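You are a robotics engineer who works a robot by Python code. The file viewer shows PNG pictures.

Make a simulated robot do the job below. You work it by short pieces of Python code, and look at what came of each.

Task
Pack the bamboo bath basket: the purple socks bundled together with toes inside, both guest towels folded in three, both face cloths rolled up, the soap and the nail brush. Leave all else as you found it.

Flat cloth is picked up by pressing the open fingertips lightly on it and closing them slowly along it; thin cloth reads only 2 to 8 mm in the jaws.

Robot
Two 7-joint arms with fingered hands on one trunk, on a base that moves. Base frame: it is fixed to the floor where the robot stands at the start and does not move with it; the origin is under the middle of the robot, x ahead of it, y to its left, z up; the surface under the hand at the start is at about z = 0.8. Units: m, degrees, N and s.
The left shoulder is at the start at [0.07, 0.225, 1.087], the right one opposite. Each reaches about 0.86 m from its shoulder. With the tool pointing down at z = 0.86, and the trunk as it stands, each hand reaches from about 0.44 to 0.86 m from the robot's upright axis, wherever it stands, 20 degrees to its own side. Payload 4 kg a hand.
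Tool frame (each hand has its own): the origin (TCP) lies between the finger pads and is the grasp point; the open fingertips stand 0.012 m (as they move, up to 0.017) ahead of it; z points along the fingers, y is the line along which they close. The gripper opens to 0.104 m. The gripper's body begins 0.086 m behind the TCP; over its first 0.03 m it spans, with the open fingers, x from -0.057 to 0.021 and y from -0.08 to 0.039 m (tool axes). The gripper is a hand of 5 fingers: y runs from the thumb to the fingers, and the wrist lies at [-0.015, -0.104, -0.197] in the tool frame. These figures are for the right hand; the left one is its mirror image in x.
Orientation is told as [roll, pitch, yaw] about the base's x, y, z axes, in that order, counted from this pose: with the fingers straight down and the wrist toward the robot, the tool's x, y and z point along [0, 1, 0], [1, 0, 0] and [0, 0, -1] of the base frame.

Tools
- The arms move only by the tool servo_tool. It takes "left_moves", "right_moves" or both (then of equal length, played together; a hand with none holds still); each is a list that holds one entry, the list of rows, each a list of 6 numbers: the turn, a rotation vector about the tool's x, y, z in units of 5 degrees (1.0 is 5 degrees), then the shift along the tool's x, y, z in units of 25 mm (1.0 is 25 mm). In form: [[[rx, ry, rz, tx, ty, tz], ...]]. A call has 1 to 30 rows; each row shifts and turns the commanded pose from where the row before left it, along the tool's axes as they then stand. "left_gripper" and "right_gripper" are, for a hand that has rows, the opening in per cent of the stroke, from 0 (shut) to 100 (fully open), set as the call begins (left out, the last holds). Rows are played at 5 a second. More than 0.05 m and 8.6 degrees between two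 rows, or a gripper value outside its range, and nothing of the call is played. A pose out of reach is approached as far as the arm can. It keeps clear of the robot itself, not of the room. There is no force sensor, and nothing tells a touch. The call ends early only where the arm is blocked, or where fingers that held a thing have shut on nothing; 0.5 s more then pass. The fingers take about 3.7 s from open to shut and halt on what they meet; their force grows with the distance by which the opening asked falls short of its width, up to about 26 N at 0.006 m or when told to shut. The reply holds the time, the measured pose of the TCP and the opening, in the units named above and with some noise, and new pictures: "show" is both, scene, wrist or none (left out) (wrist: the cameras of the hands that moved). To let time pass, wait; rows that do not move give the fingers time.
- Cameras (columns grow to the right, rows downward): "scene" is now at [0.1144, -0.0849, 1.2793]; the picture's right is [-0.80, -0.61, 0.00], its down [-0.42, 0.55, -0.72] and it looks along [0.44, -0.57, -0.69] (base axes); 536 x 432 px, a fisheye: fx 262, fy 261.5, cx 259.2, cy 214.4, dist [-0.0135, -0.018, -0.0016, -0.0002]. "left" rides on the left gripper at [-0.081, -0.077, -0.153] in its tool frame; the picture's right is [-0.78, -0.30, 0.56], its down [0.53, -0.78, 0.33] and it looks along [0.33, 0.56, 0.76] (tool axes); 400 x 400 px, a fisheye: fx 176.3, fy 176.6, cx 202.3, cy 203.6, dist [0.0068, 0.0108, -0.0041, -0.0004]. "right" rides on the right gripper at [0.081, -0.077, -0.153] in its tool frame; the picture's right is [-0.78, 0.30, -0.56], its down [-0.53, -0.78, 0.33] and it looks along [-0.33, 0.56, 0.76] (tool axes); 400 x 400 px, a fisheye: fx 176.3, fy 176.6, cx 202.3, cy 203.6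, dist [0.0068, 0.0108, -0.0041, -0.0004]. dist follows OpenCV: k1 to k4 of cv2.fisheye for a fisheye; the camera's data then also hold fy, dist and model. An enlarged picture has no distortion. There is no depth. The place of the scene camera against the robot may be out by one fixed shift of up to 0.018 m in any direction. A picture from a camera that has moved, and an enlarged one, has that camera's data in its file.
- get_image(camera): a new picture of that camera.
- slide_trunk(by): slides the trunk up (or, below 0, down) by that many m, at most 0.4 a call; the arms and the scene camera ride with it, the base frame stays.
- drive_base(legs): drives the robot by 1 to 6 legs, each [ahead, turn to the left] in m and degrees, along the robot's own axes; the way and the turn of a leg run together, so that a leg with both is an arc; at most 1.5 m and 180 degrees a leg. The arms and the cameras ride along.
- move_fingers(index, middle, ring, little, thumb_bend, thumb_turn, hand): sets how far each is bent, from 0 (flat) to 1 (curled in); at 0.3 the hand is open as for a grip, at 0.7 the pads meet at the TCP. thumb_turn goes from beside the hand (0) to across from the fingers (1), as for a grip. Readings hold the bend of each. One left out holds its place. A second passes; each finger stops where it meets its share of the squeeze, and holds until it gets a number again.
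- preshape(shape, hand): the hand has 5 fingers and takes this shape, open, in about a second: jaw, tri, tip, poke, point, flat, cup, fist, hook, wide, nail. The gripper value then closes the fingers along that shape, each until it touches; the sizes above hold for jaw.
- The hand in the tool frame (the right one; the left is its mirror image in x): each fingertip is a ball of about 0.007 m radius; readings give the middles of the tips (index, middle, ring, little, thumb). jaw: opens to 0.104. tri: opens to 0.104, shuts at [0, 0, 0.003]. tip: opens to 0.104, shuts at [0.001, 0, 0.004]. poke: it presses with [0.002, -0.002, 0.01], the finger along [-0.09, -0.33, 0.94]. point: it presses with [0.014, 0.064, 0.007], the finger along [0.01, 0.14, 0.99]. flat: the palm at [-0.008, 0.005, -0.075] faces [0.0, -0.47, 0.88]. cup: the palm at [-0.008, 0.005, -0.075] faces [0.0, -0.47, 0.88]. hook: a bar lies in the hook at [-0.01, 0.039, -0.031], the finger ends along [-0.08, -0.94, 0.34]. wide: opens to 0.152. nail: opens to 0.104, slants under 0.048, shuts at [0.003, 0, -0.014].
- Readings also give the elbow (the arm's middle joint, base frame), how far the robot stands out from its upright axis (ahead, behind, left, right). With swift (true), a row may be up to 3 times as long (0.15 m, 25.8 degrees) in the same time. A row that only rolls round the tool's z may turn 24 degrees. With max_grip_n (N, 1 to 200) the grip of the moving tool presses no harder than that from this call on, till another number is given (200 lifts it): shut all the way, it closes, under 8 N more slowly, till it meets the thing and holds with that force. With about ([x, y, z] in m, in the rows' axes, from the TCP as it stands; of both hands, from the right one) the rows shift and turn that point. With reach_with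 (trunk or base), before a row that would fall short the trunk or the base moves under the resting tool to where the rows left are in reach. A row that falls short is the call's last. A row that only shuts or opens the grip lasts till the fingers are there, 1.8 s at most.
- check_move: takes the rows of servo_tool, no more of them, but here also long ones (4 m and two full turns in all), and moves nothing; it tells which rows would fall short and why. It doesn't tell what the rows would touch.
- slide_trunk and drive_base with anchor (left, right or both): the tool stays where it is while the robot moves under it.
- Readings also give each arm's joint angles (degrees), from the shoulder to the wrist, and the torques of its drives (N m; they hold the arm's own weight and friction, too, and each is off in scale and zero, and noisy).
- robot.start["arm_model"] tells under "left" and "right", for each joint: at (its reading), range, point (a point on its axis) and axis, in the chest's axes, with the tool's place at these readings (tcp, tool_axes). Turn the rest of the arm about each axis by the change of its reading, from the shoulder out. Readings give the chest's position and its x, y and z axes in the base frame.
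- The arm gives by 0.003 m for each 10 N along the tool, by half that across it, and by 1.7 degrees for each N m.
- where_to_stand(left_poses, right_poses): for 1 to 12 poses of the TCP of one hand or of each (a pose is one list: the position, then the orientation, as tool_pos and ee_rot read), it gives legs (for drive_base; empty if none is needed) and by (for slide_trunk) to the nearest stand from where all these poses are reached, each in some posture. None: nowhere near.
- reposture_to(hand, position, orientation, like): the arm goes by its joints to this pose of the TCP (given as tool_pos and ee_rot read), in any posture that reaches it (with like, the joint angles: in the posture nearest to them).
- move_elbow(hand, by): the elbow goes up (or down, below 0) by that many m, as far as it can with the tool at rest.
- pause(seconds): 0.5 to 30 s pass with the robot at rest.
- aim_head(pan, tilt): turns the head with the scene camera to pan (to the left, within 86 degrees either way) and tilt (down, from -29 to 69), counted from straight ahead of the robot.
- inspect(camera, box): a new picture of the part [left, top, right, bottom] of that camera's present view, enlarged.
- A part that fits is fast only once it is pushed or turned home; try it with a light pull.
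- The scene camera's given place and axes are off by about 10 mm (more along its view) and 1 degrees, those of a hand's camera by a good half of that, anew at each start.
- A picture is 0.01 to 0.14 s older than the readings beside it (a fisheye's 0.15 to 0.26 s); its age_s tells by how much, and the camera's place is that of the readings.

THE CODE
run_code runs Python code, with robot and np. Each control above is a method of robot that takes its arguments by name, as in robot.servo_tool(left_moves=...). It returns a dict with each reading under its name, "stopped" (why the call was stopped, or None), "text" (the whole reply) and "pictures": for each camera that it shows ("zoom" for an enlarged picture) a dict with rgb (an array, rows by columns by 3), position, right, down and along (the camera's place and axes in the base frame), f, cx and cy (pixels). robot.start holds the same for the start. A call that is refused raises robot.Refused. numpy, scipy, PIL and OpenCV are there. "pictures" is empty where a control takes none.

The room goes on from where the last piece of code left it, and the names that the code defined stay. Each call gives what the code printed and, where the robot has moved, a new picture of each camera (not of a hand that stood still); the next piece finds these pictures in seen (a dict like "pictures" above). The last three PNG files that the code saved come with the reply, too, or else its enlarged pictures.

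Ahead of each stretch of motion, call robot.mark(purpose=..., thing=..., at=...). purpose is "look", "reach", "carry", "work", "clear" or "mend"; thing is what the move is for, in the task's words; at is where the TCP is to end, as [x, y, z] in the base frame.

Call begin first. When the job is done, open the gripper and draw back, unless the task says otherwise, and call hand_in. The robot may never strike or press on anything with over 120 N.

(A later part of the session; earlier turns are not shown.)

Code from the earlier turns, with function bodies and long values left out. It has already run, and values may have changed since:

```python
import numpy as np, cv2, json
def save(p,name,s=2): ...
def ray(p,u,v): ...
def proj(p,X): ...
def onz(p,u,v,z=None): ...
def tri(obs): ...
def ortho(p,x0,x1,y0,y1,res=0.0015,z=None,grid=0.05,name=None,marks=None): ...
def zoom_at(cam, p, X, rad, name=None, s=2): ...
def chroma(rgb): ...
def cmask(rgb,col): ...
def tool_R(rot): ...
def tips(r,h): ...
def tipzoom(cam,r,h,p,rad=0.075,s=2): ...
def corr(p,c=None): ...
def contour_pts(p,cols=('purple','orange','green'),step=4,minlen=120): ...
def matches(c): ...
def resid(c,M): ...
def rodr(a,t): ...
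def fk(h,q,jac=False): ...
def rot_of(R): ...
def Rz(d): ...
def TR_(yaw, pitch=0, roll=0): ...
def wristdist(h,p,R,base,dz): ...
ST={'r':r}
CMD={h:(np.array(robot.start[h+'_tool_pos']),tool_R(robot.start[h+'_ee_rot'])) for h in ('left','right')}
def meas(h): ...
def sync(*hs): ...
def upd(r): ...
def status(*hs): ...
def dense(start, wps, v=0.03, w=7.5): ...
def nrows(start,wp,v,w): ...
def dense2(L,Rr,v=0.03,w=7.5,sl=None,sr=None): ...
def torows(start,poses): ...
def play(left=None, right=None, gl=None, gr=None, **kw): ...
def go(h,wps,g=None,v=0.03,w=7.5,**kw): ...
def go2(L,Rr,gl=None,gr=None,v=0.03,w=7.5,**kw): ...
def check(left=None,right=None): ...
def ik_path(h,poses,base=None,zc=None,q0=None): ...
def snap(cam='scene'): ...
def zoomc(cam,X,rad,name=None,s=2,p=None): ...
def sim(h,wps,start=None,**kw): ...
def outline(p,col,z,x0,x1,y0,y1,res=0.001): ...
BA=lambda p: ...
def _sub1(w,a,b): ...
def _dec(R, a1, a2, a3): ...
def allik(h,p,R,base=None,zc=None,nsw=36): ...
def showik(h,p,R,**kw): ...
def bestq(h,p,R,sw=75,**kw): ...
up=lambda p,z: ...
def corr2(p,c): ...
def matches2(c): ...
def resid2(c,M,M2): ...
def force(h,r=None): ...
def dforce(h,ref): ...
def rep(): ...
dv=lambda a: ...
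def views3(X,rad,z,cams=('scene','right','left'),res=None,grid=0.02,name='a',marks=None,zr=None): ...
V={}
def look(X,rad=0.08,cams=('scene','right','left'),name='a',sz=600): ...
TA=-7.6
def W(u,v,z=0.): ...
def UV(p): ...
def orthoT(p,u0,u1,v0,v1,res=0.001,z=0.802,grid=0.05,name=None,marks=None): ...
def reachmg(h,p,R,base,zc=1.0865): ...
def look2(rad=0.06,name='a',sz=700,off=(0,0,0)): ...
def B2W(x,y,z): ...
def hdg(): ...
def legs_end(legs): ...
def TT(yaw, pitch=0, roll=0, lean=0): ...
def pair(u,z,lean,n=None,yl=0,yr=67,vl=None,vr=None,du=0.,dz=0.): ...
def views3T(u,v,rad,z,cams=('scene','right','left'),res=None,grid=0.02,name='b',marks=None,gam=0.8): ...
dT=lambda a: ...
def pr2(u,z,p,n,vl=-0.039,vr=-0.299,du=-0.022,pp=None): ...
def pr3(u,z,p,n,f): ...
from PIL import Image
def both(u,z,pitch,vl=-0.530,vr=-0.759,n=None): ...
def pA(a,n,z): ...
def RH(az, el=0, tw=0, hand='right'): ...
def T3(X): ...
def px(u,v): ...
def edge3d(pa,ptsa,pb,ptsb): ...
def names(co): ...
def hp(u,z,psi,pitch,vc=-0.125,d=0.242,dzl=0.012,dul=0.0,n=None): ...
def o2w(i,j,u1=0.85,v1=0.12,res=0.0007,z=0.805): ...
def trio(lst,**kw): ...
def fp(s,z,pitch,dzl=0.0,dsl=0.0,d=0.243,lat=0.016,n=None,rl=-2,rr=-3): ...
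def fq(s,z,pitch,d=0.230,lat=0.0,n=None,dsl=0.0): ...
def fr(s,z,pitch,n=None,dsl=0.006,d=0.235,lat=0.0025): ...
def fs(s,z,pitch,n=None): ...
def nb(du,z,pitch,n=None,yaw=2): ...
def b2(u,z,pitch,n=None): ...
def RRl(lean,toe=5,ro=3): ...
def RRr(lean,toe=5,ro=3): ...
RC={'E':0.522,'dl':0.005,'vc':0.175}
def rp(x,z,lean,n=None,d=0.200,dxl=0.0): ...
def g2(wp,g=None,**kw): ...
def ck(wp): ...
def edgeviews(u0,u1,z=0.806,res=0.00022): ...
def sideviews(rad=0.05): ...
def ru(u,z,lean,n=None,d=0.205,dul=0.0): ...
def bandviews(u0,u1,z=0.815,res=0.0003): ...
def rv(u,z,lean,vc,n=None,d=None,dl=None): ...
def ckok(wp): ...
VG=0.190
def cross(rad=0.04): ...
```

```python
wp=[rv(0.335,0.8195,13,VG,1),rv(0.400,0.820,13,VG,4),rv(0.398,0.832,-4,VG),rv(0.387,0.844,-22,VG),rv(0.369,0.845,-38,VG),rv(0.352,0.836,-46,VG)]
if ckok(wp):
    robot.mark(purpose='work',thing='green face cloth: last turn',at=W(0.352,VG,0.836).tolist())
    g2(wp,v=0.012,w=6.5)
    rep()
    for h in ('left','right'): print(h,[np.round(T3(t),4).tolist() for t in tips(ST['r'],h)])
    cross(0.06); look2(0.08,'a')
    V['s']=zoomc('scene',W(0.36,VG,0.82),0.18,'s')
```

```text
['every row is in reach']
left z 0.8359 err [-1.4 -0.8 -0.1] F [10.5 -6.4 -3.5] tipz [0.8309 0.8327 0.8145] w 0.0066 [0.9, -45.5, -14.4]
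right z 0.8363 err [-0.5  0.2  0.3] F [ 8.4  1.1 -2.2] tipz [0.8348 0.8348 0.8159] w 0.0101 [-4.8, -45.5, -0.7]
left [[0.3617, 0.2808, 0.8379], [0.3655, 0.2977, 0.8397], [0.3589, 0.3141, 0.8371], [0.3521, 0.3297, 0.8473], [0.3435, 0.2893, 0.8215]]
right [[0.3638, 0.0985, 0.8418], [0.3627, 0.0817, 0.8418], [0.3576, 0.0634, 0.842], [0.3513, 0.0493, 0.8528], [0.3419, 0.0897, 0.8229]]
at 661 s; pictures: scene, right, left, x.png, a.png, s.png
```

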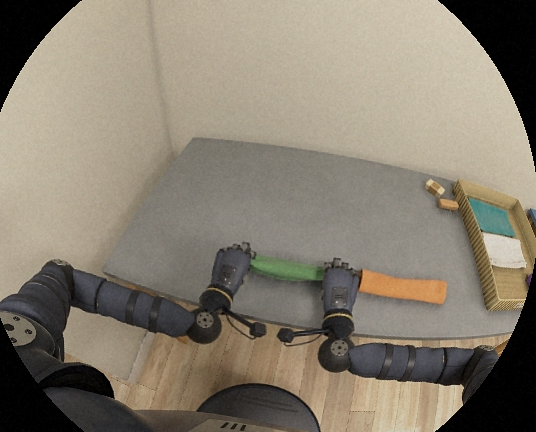

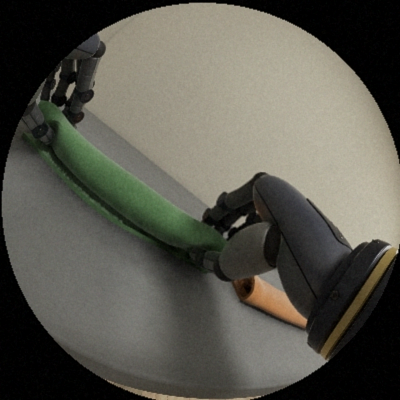

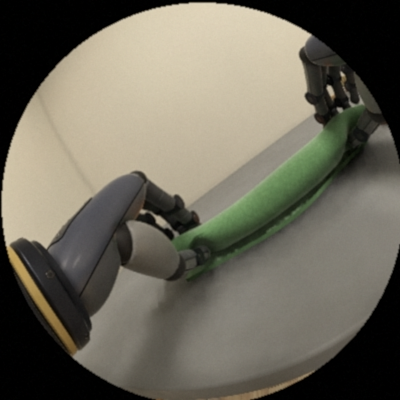

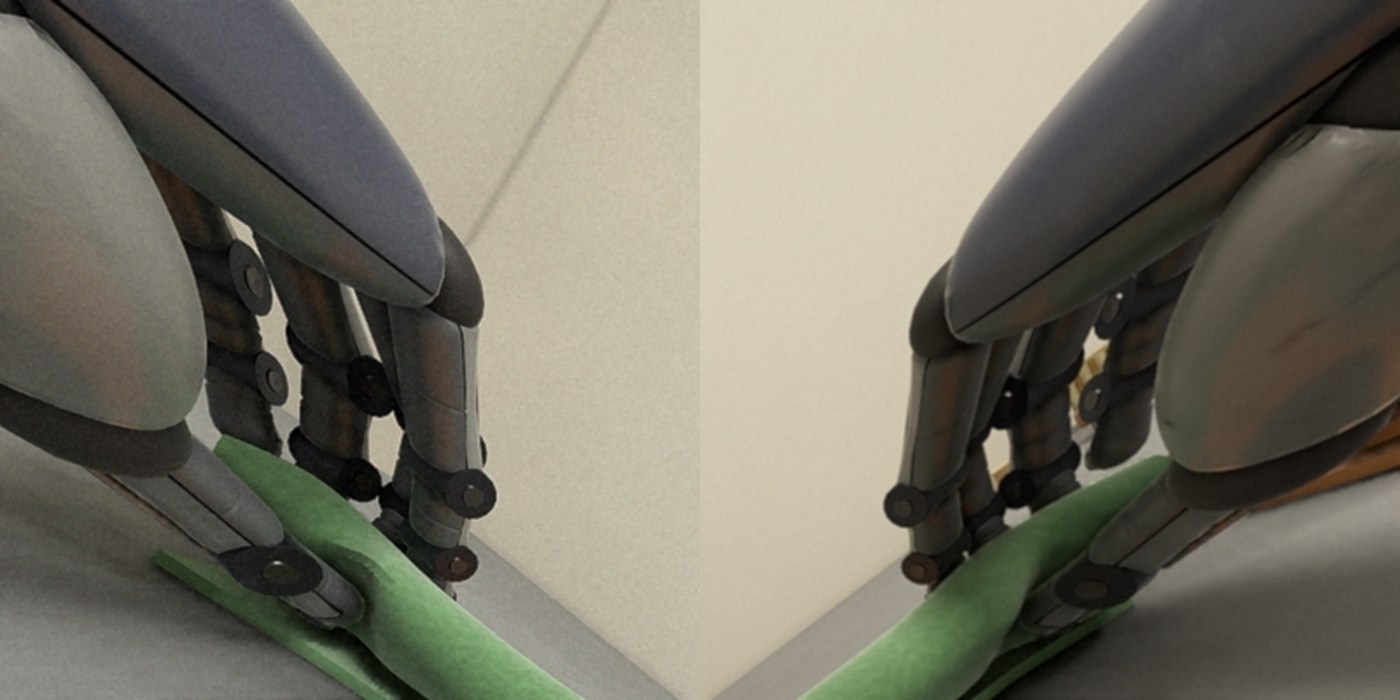

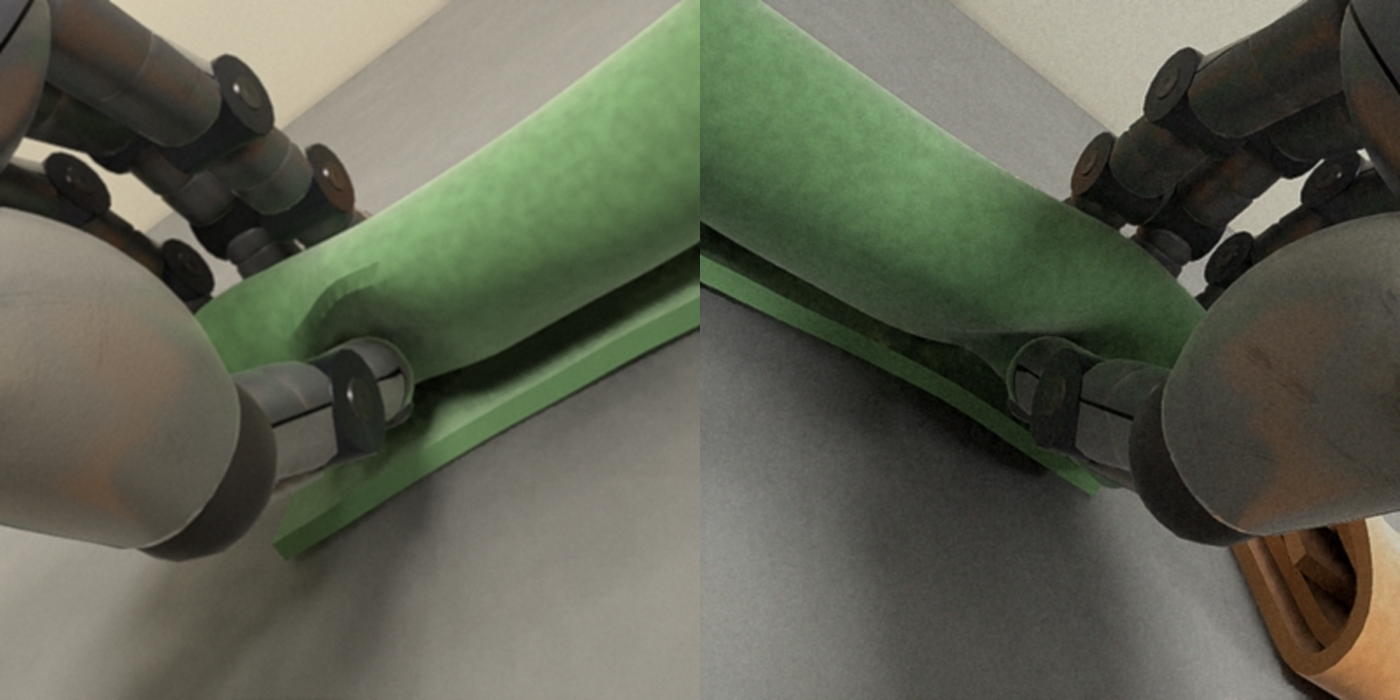

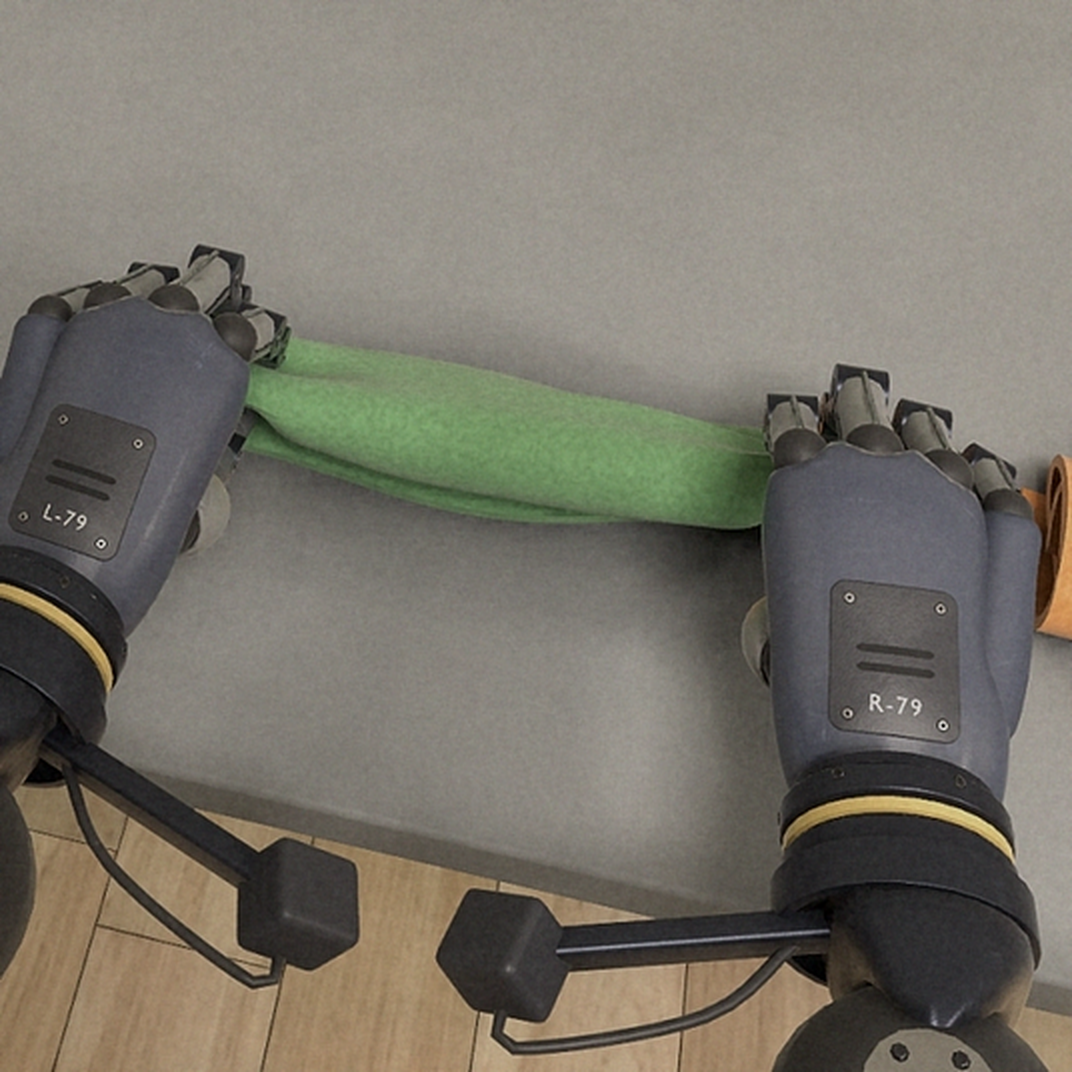

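```python
wp2=[rv(0.348,0.832,-36,VG,2),rv(0.331,0.8275,-8,VG,5),rv(0.331,0.8275,-8,VG,1)]
if ckok(wp2):
    robot.mark(purpose='clear',thing='green face cloth roll',at=W(0.331,VG,0.8275).tolist())
    g2(wp2,g=0.044)
    rep()
    for h in ('left','right'): print(h,[np.round(T3(t),4).tolist() for t in tips(ST['r'],h)])
    cross(0.06); bandviews(0.25,0.45,z=0.817)
```

```text
['every row is in reach']
left z 0.8281 err [-0.8 -1.   0.6] F [ 3.9 -2.   0.5] tipz [0.821  0.82   0.8141] w 0.0417 [-3.5, -7.8, -12.4]
right z 0.8287 err [-0.7  0.1  1.2] F [4.3 0.9 0.1] tipz [0.8223 0.822  0.8144] w 0.0441 [-0.6, -7.9, -2.7]
left [[0.3615, 0.2795, 0.828], [0.3631, 0.2964, 0.827], [0.3656, 0.3123, 0.8307], [0.3656, 0.3291, 0.8427], [0.3039, 0.2901, 0.8211]]
right [[0.3589, 0.0992, 0.8293], [0.3601, 0.0827, 0.829], [0.3622, 0.0654, 0.8331], [0.3641, 0.0509, 0.8458], [0.3007, 0.0886, 0.8214]]
at 664 s; pictures: scene, right, left, x.png, bv.png
```

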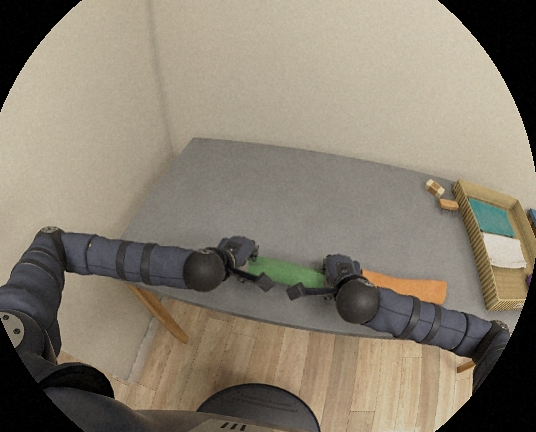

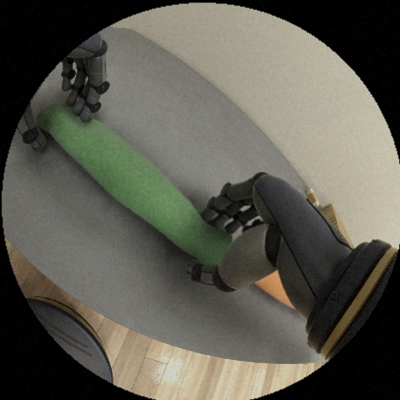

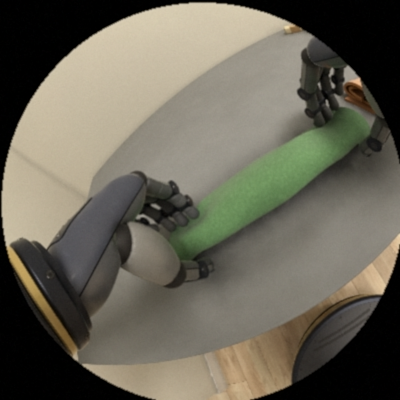

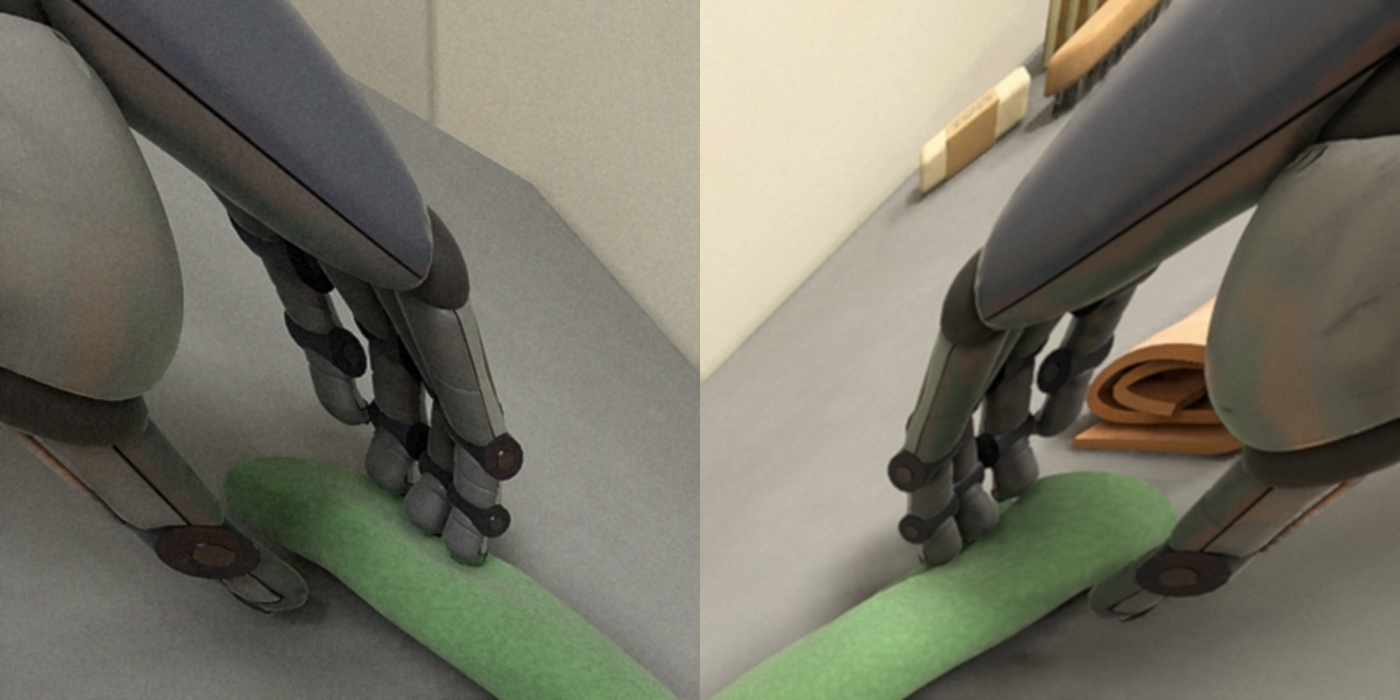

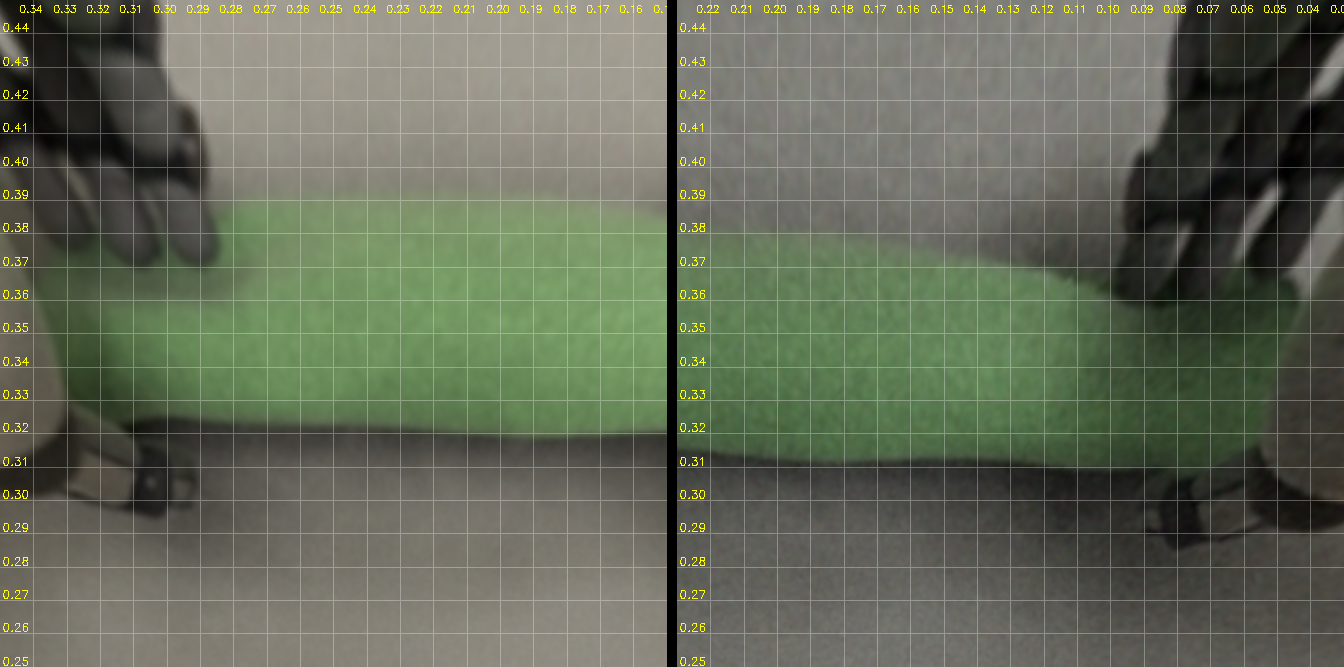

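```python
def LP(u,v,z,lean=0,yaw=0,n=None):
    p=(W(u,v,z),TT(yaw,0,-4,lean)); return p+(n,) if n else p
def RP(u,v,z,lean=0,yaw=0,n=None):
    p=(W(u,v,z),TT(yaw,0,0,lean)); return p+(n,) if n else p
def ck2(L,Rr):
    kw={}
    if L: kw['left_moves']=[torows(CMD['left'],[(a[0],a[1]) for a in L])]
    if Rr: kw['right_moves']=[torows(CMD['right'],[(a[0],a[1]) for a in Rr])]
    r=robot.check_move(**kw); print([l for l in r['text'].split('\n') if 'fingertips' not in l]); return 'fall short' not in r['text']
L=[LP(0.333,0.289,0.85,-5,-5,2),LP(0.338,0.27,0.875,0,-4,2),LP(0.348,0.187,0.875,5,0,6)]
Rr=[RP(0.330,0.091,0.85,-5,5,2),RP(0.336,0.05,0.875,-5,4,2),RP(0.354,-0.12,0.875,-5,0,6)]
if ck2(L,Rr):
    robot.mark(purpose='reach',thing='both rolled face cloths',at=W(0.354,-0.12,0.875).tolist())
    go2(L,Rr,gl=0.086,gr=0.086)
    status()
    orthoT(snap('left'),0.28,0.43,0.03,0.35,res=0.0003,z=0.818,grid=0.01,name='ol')
    orthoT(snap('right'),0.28,0.43,-0.28,0.04,res=0.0003,z=0.818,grid=0.01,name='or')
    a=Image.open('ol.png'); b=Image.open('or.png'); im=Image.new('RGB',(a.width,a.height*2+10)); im.paste(a,(0,0)); im.paste(b,(0,a.height+10)); im.save('bv.png')
    import os; os.remove('ol.png'); os.remove('or.png')
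    V['e']=zoomc('right',W(0.348,0.055,0.818),0.045,'e')
    V['s']=zoomc('scene',W(0.35,0.04,0.82),0.33,'s')
```

```text
['every row is in reach']
left [0.3684 0.1389 0.8752] rot [-4.1, 5.0, -7.8] err mm [-1.3 -0.4  0.2] deg 0.2 w 0.0866 q [62.9, 27.1, -81.8, 112.2, 34.7, -87.1, 84.2] elb [0.273, 0.489, 1.062]
right [ 0.3347 -0.1659  0.875 ] rot [0.1, -5.0, -7.7] err mm [-0.3 -0.1  0. ] deg 0.1 w 0.0842 q [47.2, 69.1, -67.7, 122.1, 30.8, -58.5, 63.8] elb [-0.025, -0.36, 1.111]
t 666.1 base [-0.1157, 0.1881, -8.8] chest z 1.1976
at 666 s; pictures: scene, right, left, bv.png, e.png, s.png
```

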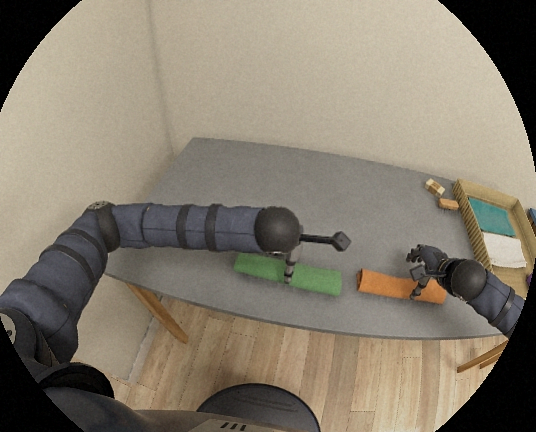

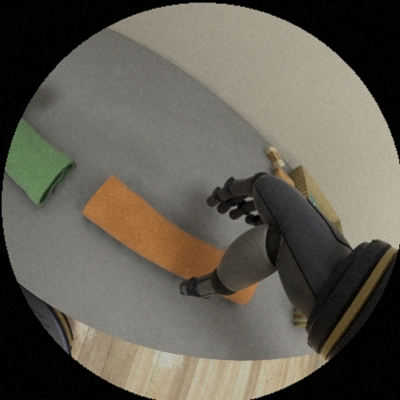

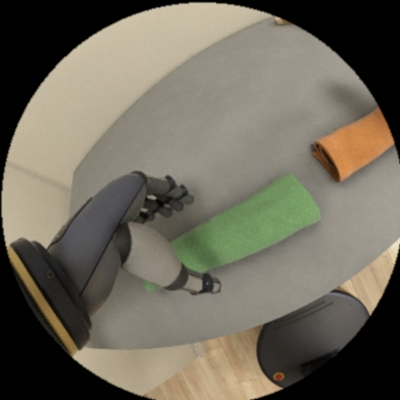

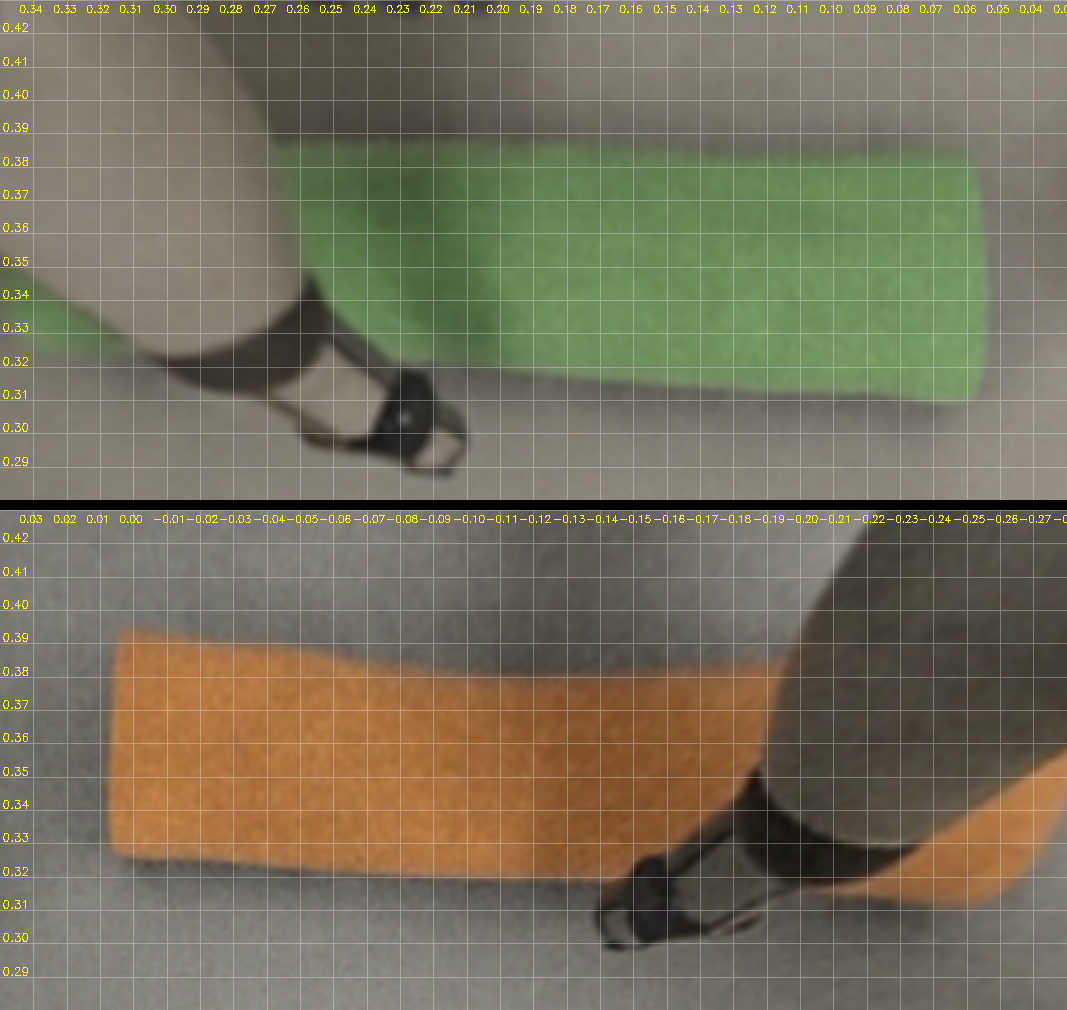

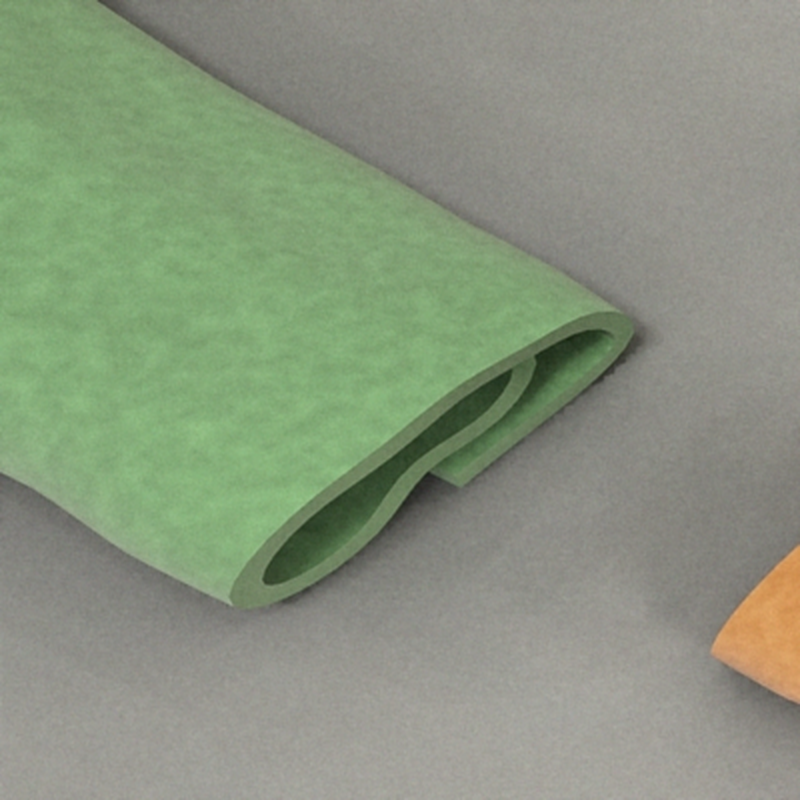

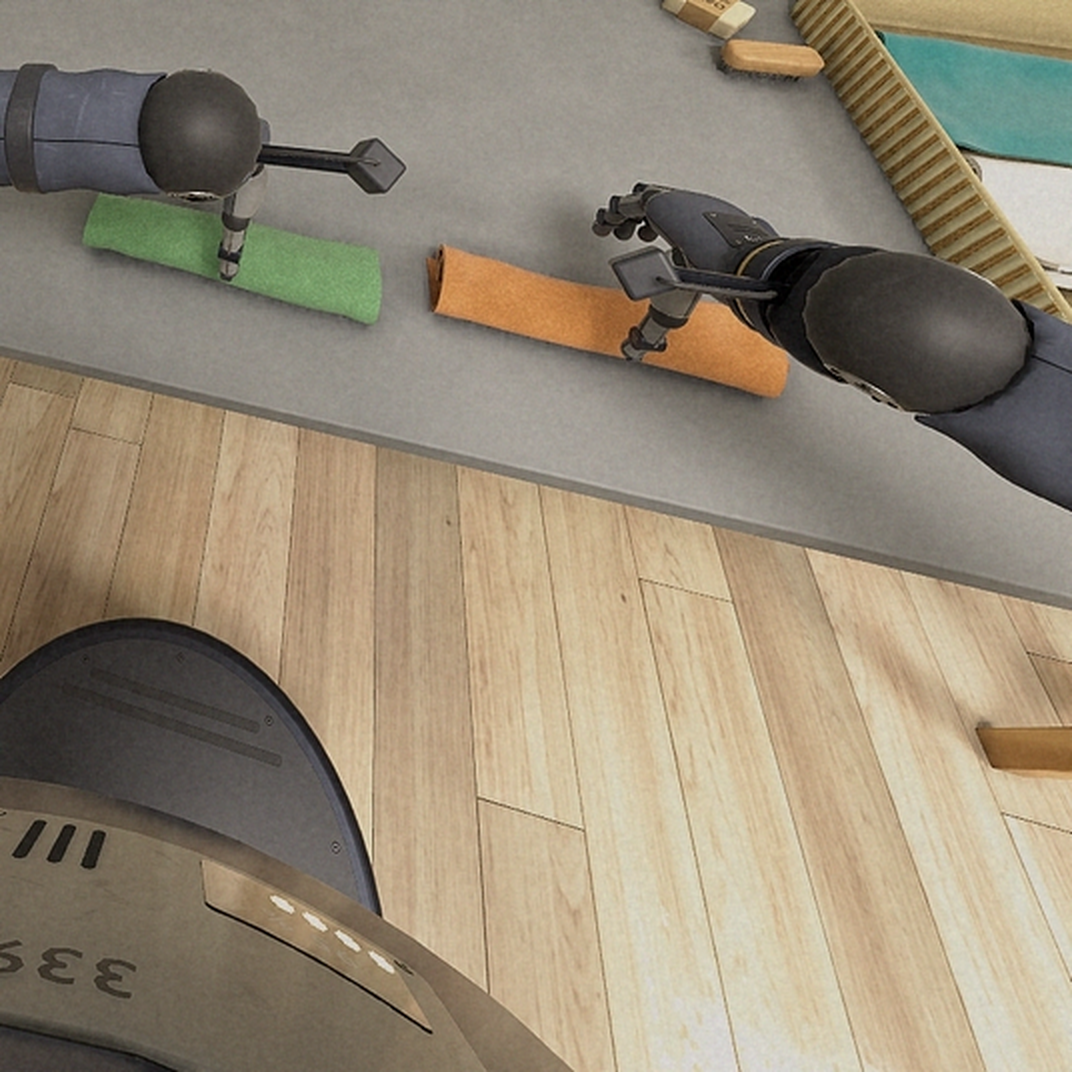

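```python
def r2(u,z,lean,vc,n=None,d=0.178,dl=0.0,ti=12):
    l=(W(u+dl,vc+d/2,z),TT(-ti,0,-4,lean)); r=(W(u,vc-d/2,z),TT(ti,0,0,lean))
    if n: l=l+(n,); r=r+(n,)
    return l,r
VG=0.190
wp=[r2(0.343,0.868,2.5,VG,6,dl=0.009),r2(0.343,0.826,2.5,VG,3,dl=0.009),r2(0.343,0.816,2.5,VG,2,dl=0.009),r2(0.371,0.816,5,VG,10,dl=0.009),r2(0.40,0.95,5,VG,dl=0.0)]
ckok(wp)
def camgap(w):
    a=w[0][0]+w[0][1]@np.array([-0.081,-0.077,-0.153]); b=w[1][0]+w[1][1]@np.array([0.081,-0.077,-0.153]); return np.round(np.linalg.norm(a-b),4)
print(camgap(wp[2]),camgap(rv(0.35,0.82,0,VG)))
```

```text
['every row is in reach']
0.0635 0.0612
at 666 s; pictures: scene
```

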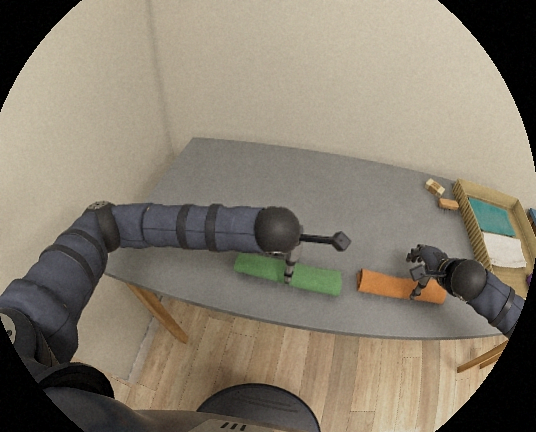

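```python
robot.mark(purpose='reach',thing='green face cloth roll',at=W(0.343,VG,0.816).tolist())
g2([r2(0.343,0.866,2.5,VG,7,dl=0.009)],g=0.090)
ref={h:force(h)[1] for h in ('left','right')}
RC['vc']=VG
bandviews(0.27,0.43,z=0.817)
for h in ('left','right'): print(h,[np.round(T3(t),4).tolist() for t in tips(ST['r'],h)])
```

```text
left [[0.4009, 0.262, 0.8607], [0.4048, 0.2791, 0.859], [0.4076, 0.2942, 0.8603], [0.4122, 0.3109, 0.8762], [0.3, 0.2896, 0.8652]]
right [[0.3919, 0.1175, 0.8599], [0.3957, 0.1008, 0.8611], [0.3992, 0.0845, 0.8644], [0.4033, 0.0693, 0.8795], [0.2914, 0.0891, 0.8665]]
at 669 s; pictures: scene, right, left, bv.png
```

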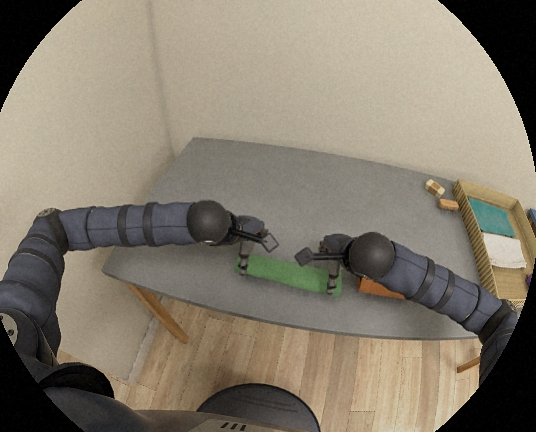

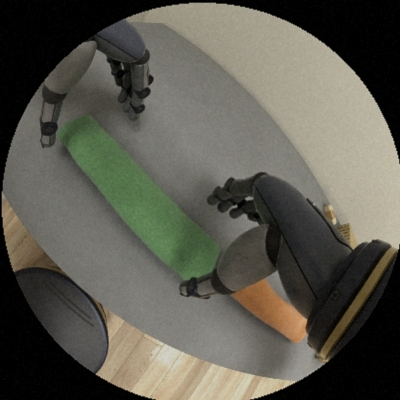

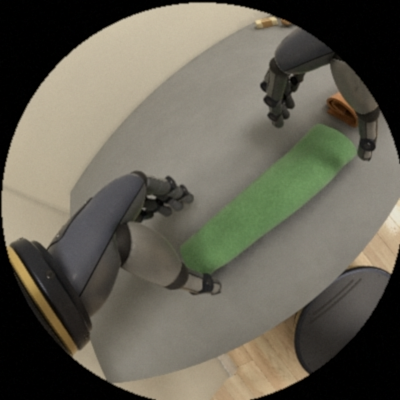

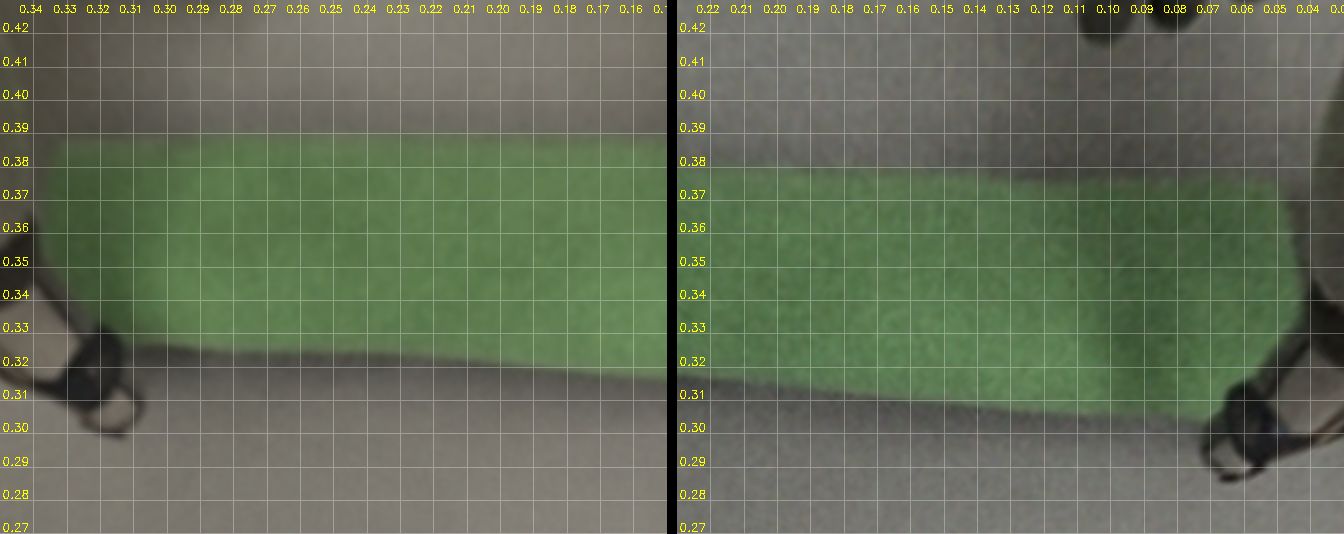

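```python
robot.mark(purpose='reach',thing='green face cloth roll',at=W(0.343,VG,0.816).tolist())
g2([r2(0.343,0.828,2.5,VG,3,dl=0.009),r2(0.343,0.8158,2.5,VG,2,dl=0.009)])
rep()
robot.mark(purpose='work',thing='green face cloth roll: snug and hold',at=W(0.366,VG,0.8158).tolist())
g2([r2(0.366,0.8158,5,VG,10,dl=0.006),r2(0.366,0.8158,5,VG,1,dl=0.006)],g=0.034)
rep()
for h in ('left','right'): print(h,[np.round(T3(t),4).tolist() for t in tips(ST['r'],h)])
cross(0.06); look2(0.09,'a')
V['s']=zoomc('scene',W(0.36,VG,0.82),0.18,'s')
```

```text
left z 0.8156 err [-0.7 -0.9 -0.2] F [-0.4  0.9  0.3] tipz [0.8031 0.8014 0.8076] w 0.0901 [-4.9, 2.3, -19.6]
right z 0.8163 err [-0.4 -0.3  0.5] F [ 1.5  0.2 -1.5] tipz [0.8027 0.8039 0.8093] w 0.0874 [0.7, 2.3, 4.5]
left z 0.8165 err [-0.7 -0.8  0.7] F [-0.1 -0.7 -1.1] tipz [0.8053 0.8045 0.8101] w 0.0179 [-5.3, 4.4, -19.7]
right z 0.8171 err [-1.3 -0.4  1.3] F [ 1.1  1.1 -1.1] tipz [0.8043 0.8049 0.8102] w 0.0179 [1.2, 5.0, 4.6]
left [[0.3813, 0.2701, 0.8123], [0.3861, 0.2859, 0.8115], [0.3845, 0.3026, 0.8129], [0.3913, 0.3189, 0.8238], [0.3524, 0.2812, 0.8171]]
right [[0.3775, 0.1089, 0.8113], [0.3827, 0.0929, 0.8119], [0.3811, 0.075, 0.8152], [0.3871, 0.0621, 0.8282], [0.348, 0.0971, 0.8172]]
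at 673 s; pictures: scene, right, left, x.png, a.png, s.png
```

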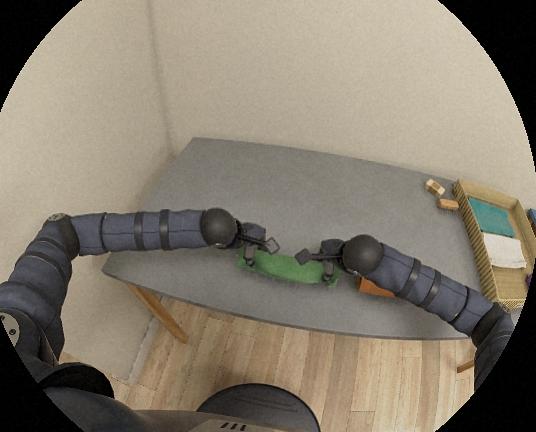

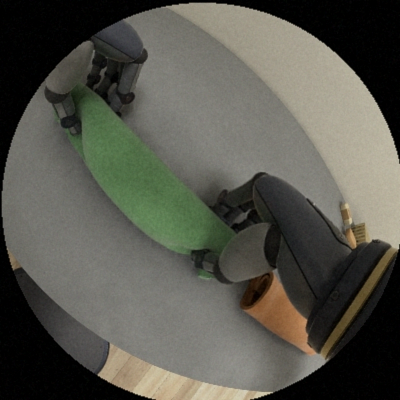

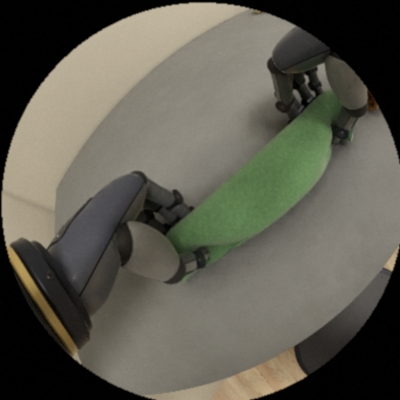

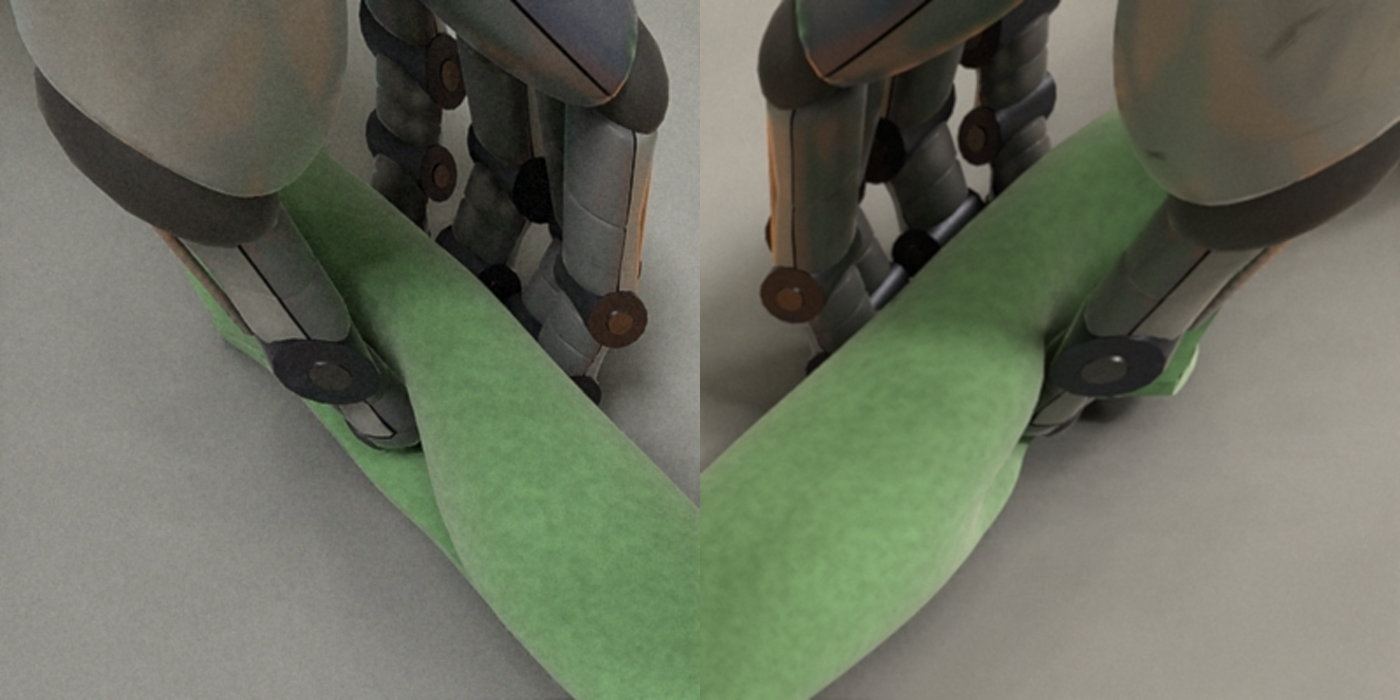

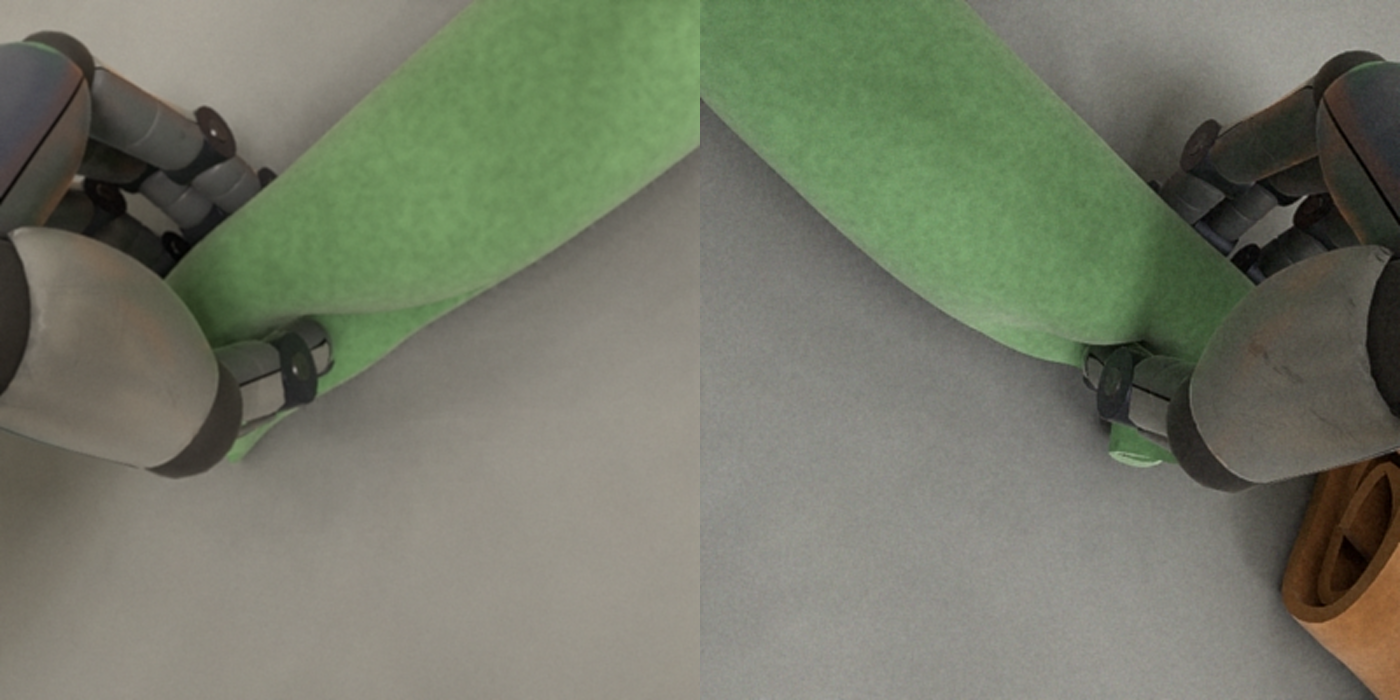

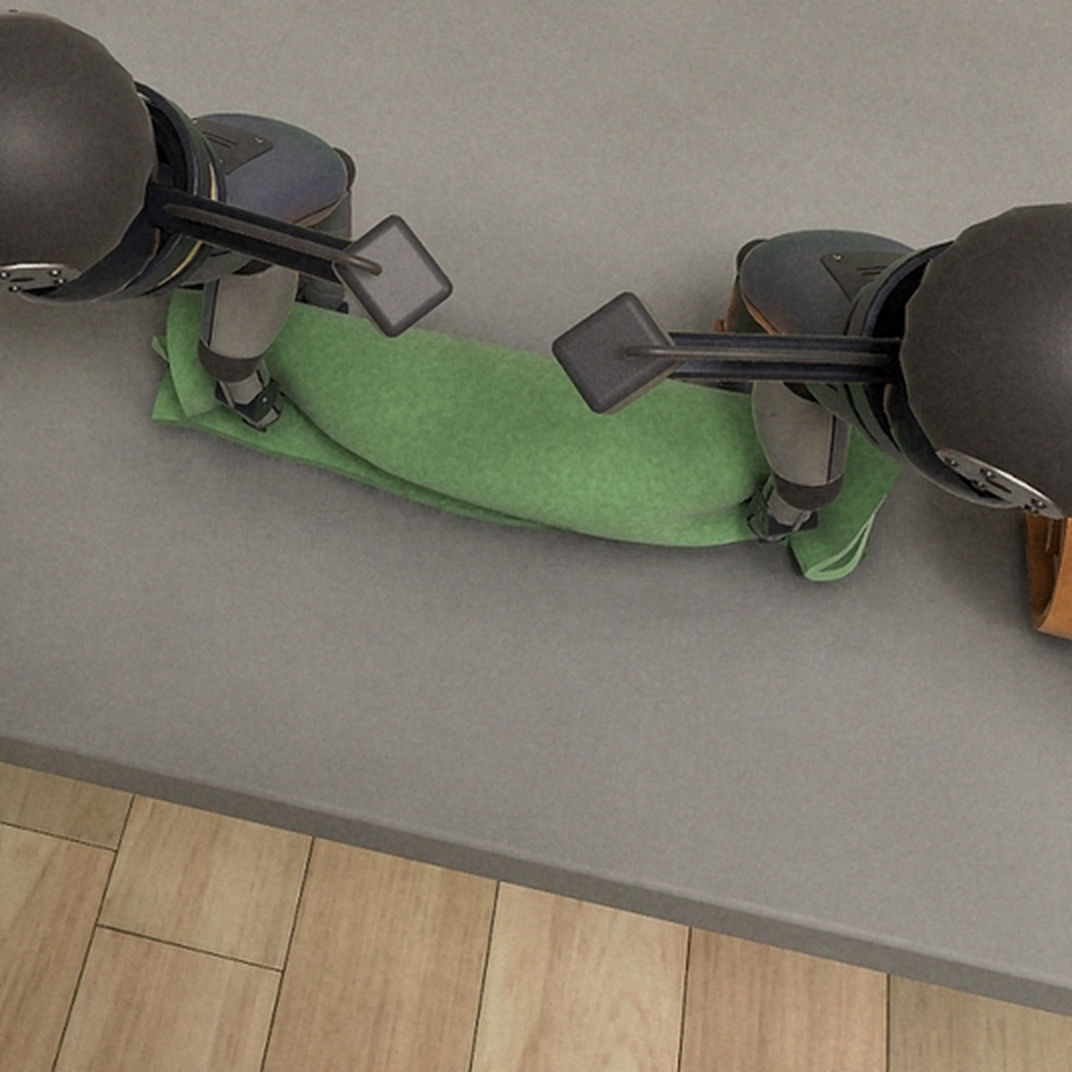

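```python
def baseW(u,v,h): p=W(u,v,0); return (p[0],p[1],h+TA)
poses={'g_place':r2(0.435,0.825,0,-0.62),'g_pl_l':r2(0.42,0.828,-15,-0.62),'g_above':r2(0.44,0.94,5,-0.62),'o_pick':r2(0.354,0.816,-3,-0.123),'o_up':r2(0.36,0.94,0,-0.123),'o_place':r2(0.365,0.825,20,-0.62)}
for B in [(-0.14,-0.37,0),(-0.12,-0.39,0),(-0.10,-0.39,0),(-0.14,-0.41,0)]:
    print(B)
    for k,w in poses.items():
        print('   ',k,reachmg('left',w[0][0],w[0][1],baseW(*B),1.198),reachmg('right',w[1][0],w[1][1],baseW(*B),1.198))
```

```text
(-0.14, -0.37, 0)
    g_place (75, [66, -5, -90, 66, 34, -64, 72], 17) (90, [54, 63, -73, 94, 56, -41, 28], 73)
    g_pl_l (75, [63, -3, -95, 77, 12, -69, 85], 20) (90, [34, 68, -59, 104, 26, -31, 47], 79)
    g_above (90, [85, -4, -94, 69, 59, -68, 70], 18) (90, [79, 65, -85, 96, 74, -55, 23], 59)
    o_pick (90, [23, 72, -47, 109, 48, -38, 33], 75) (75, [64, -3, -95, 83, 24, -77, 84], 19)
    o_up (90, [58, 80, -66, 115, 68, -50, 30], 64) (90, [85, -3, -95, 89, 48, -81, 86], 20)
    o_place (75, [68, -5, -88, 68, 56, -71, 67], 18) (90, [58, 64, -75, 95, 73, -60, 21], 55)
(-0.12, -0.39, 0)
    g_place (75, [66, 0, -90, 75, 32, -67, 75], 22) (90, [52, 64, -73, 100, 51, -43, 34], 71)
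    g_pl_l (75, [62, 1, -95, 85, 10, -72, 87], 24) (90, [32, 68, -59, 109, 20, -34, 54], 78)
    g_above (90, [85, 0, -94, 78, 57, -70, 75], 23) (90, [78, 67, -85, 102, 70, -56, 29], 58)
    o_pick (90, [7, 73, -31, 111, 50, -37, 27], 73) (60, [54, -7, -86, 83, 15, -83, 77], 16)
    o_up (90, [34, 83, -42, 117, 70, -50, 26], 63) (75, [74, -6, -86, 89, 38, -90, 80], 16)
    o_place (75, [67, 0, -89, 77, 54, -72, 71], 23) (90, [56, 65, -75, 101, 69, -60, 27], 54)
(-0.1, -0.39, 0)
    g_place (75, [65, 1, -91, 80, 31, -70, 78], 23) (90, [48, 66, -70, 104, 48, -44, 36], 71)
    g_pl_l (60, [52, 2, -85, 89, 2, -76, 78], 24) (90, [24, 70, -52, 113, 18, -35, 54], 77)
    g_above (90, [85, 1, -94, 83, 56, -72, 78], 24) (90, [77, 70, -83, 107, 69, -57, 31], 58)
    o_pick (105, [37, 82, -70, 114, 42, -28, 45], 64) (60, [53, -6, -88, 86, 14, -85, 79], 16)
    o_up (90, [4, 85, -13, 121, 69, -50, 26], 62) (75, [74, -7, -86, 92, 37, -92, 83], 16)
    o_place (75, [67, 1, -90, 81, 53, -74, 74], 23) (90, [52, 68, -71, 105, 68, -60, 28], 54)
(-0.14, -0.41, 0)
    g_place (75, [66, 2, -89, 74, 33, -65, 72], 25) (90, [58, 60, -78, 97, 50, -44, 37], 68)
    g_pl_l (75, [62, 4, -94, 85, 11, -69, 84], 27) (90, [42, 65, -69, 107, 19, -36, 57], 78)
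    g_above (90, [85, 3, -93, 77, 58, -68, 71], 25) (90, [80, 62, -86, 99, 70, -57, 31], 58)
    o_pick (90, [14, 73, -36, 105, 57, -35, 21], 74) (60, [55, -11, -86, 75, 16, -79, 75], 12)
    o_up (90, [45, 82, -52, 111, 74, -49, 20], 64) (75, [75, -10, -85, 81, 38, -87, 77], 12)
    o_place (75, [67, 2, -87, 75, 55, -71, 67], 25) (90, [61, 61, -79, 98, 70, -60, 28], 54)
at 673 s; pictures: none, as the robot has not moved
```

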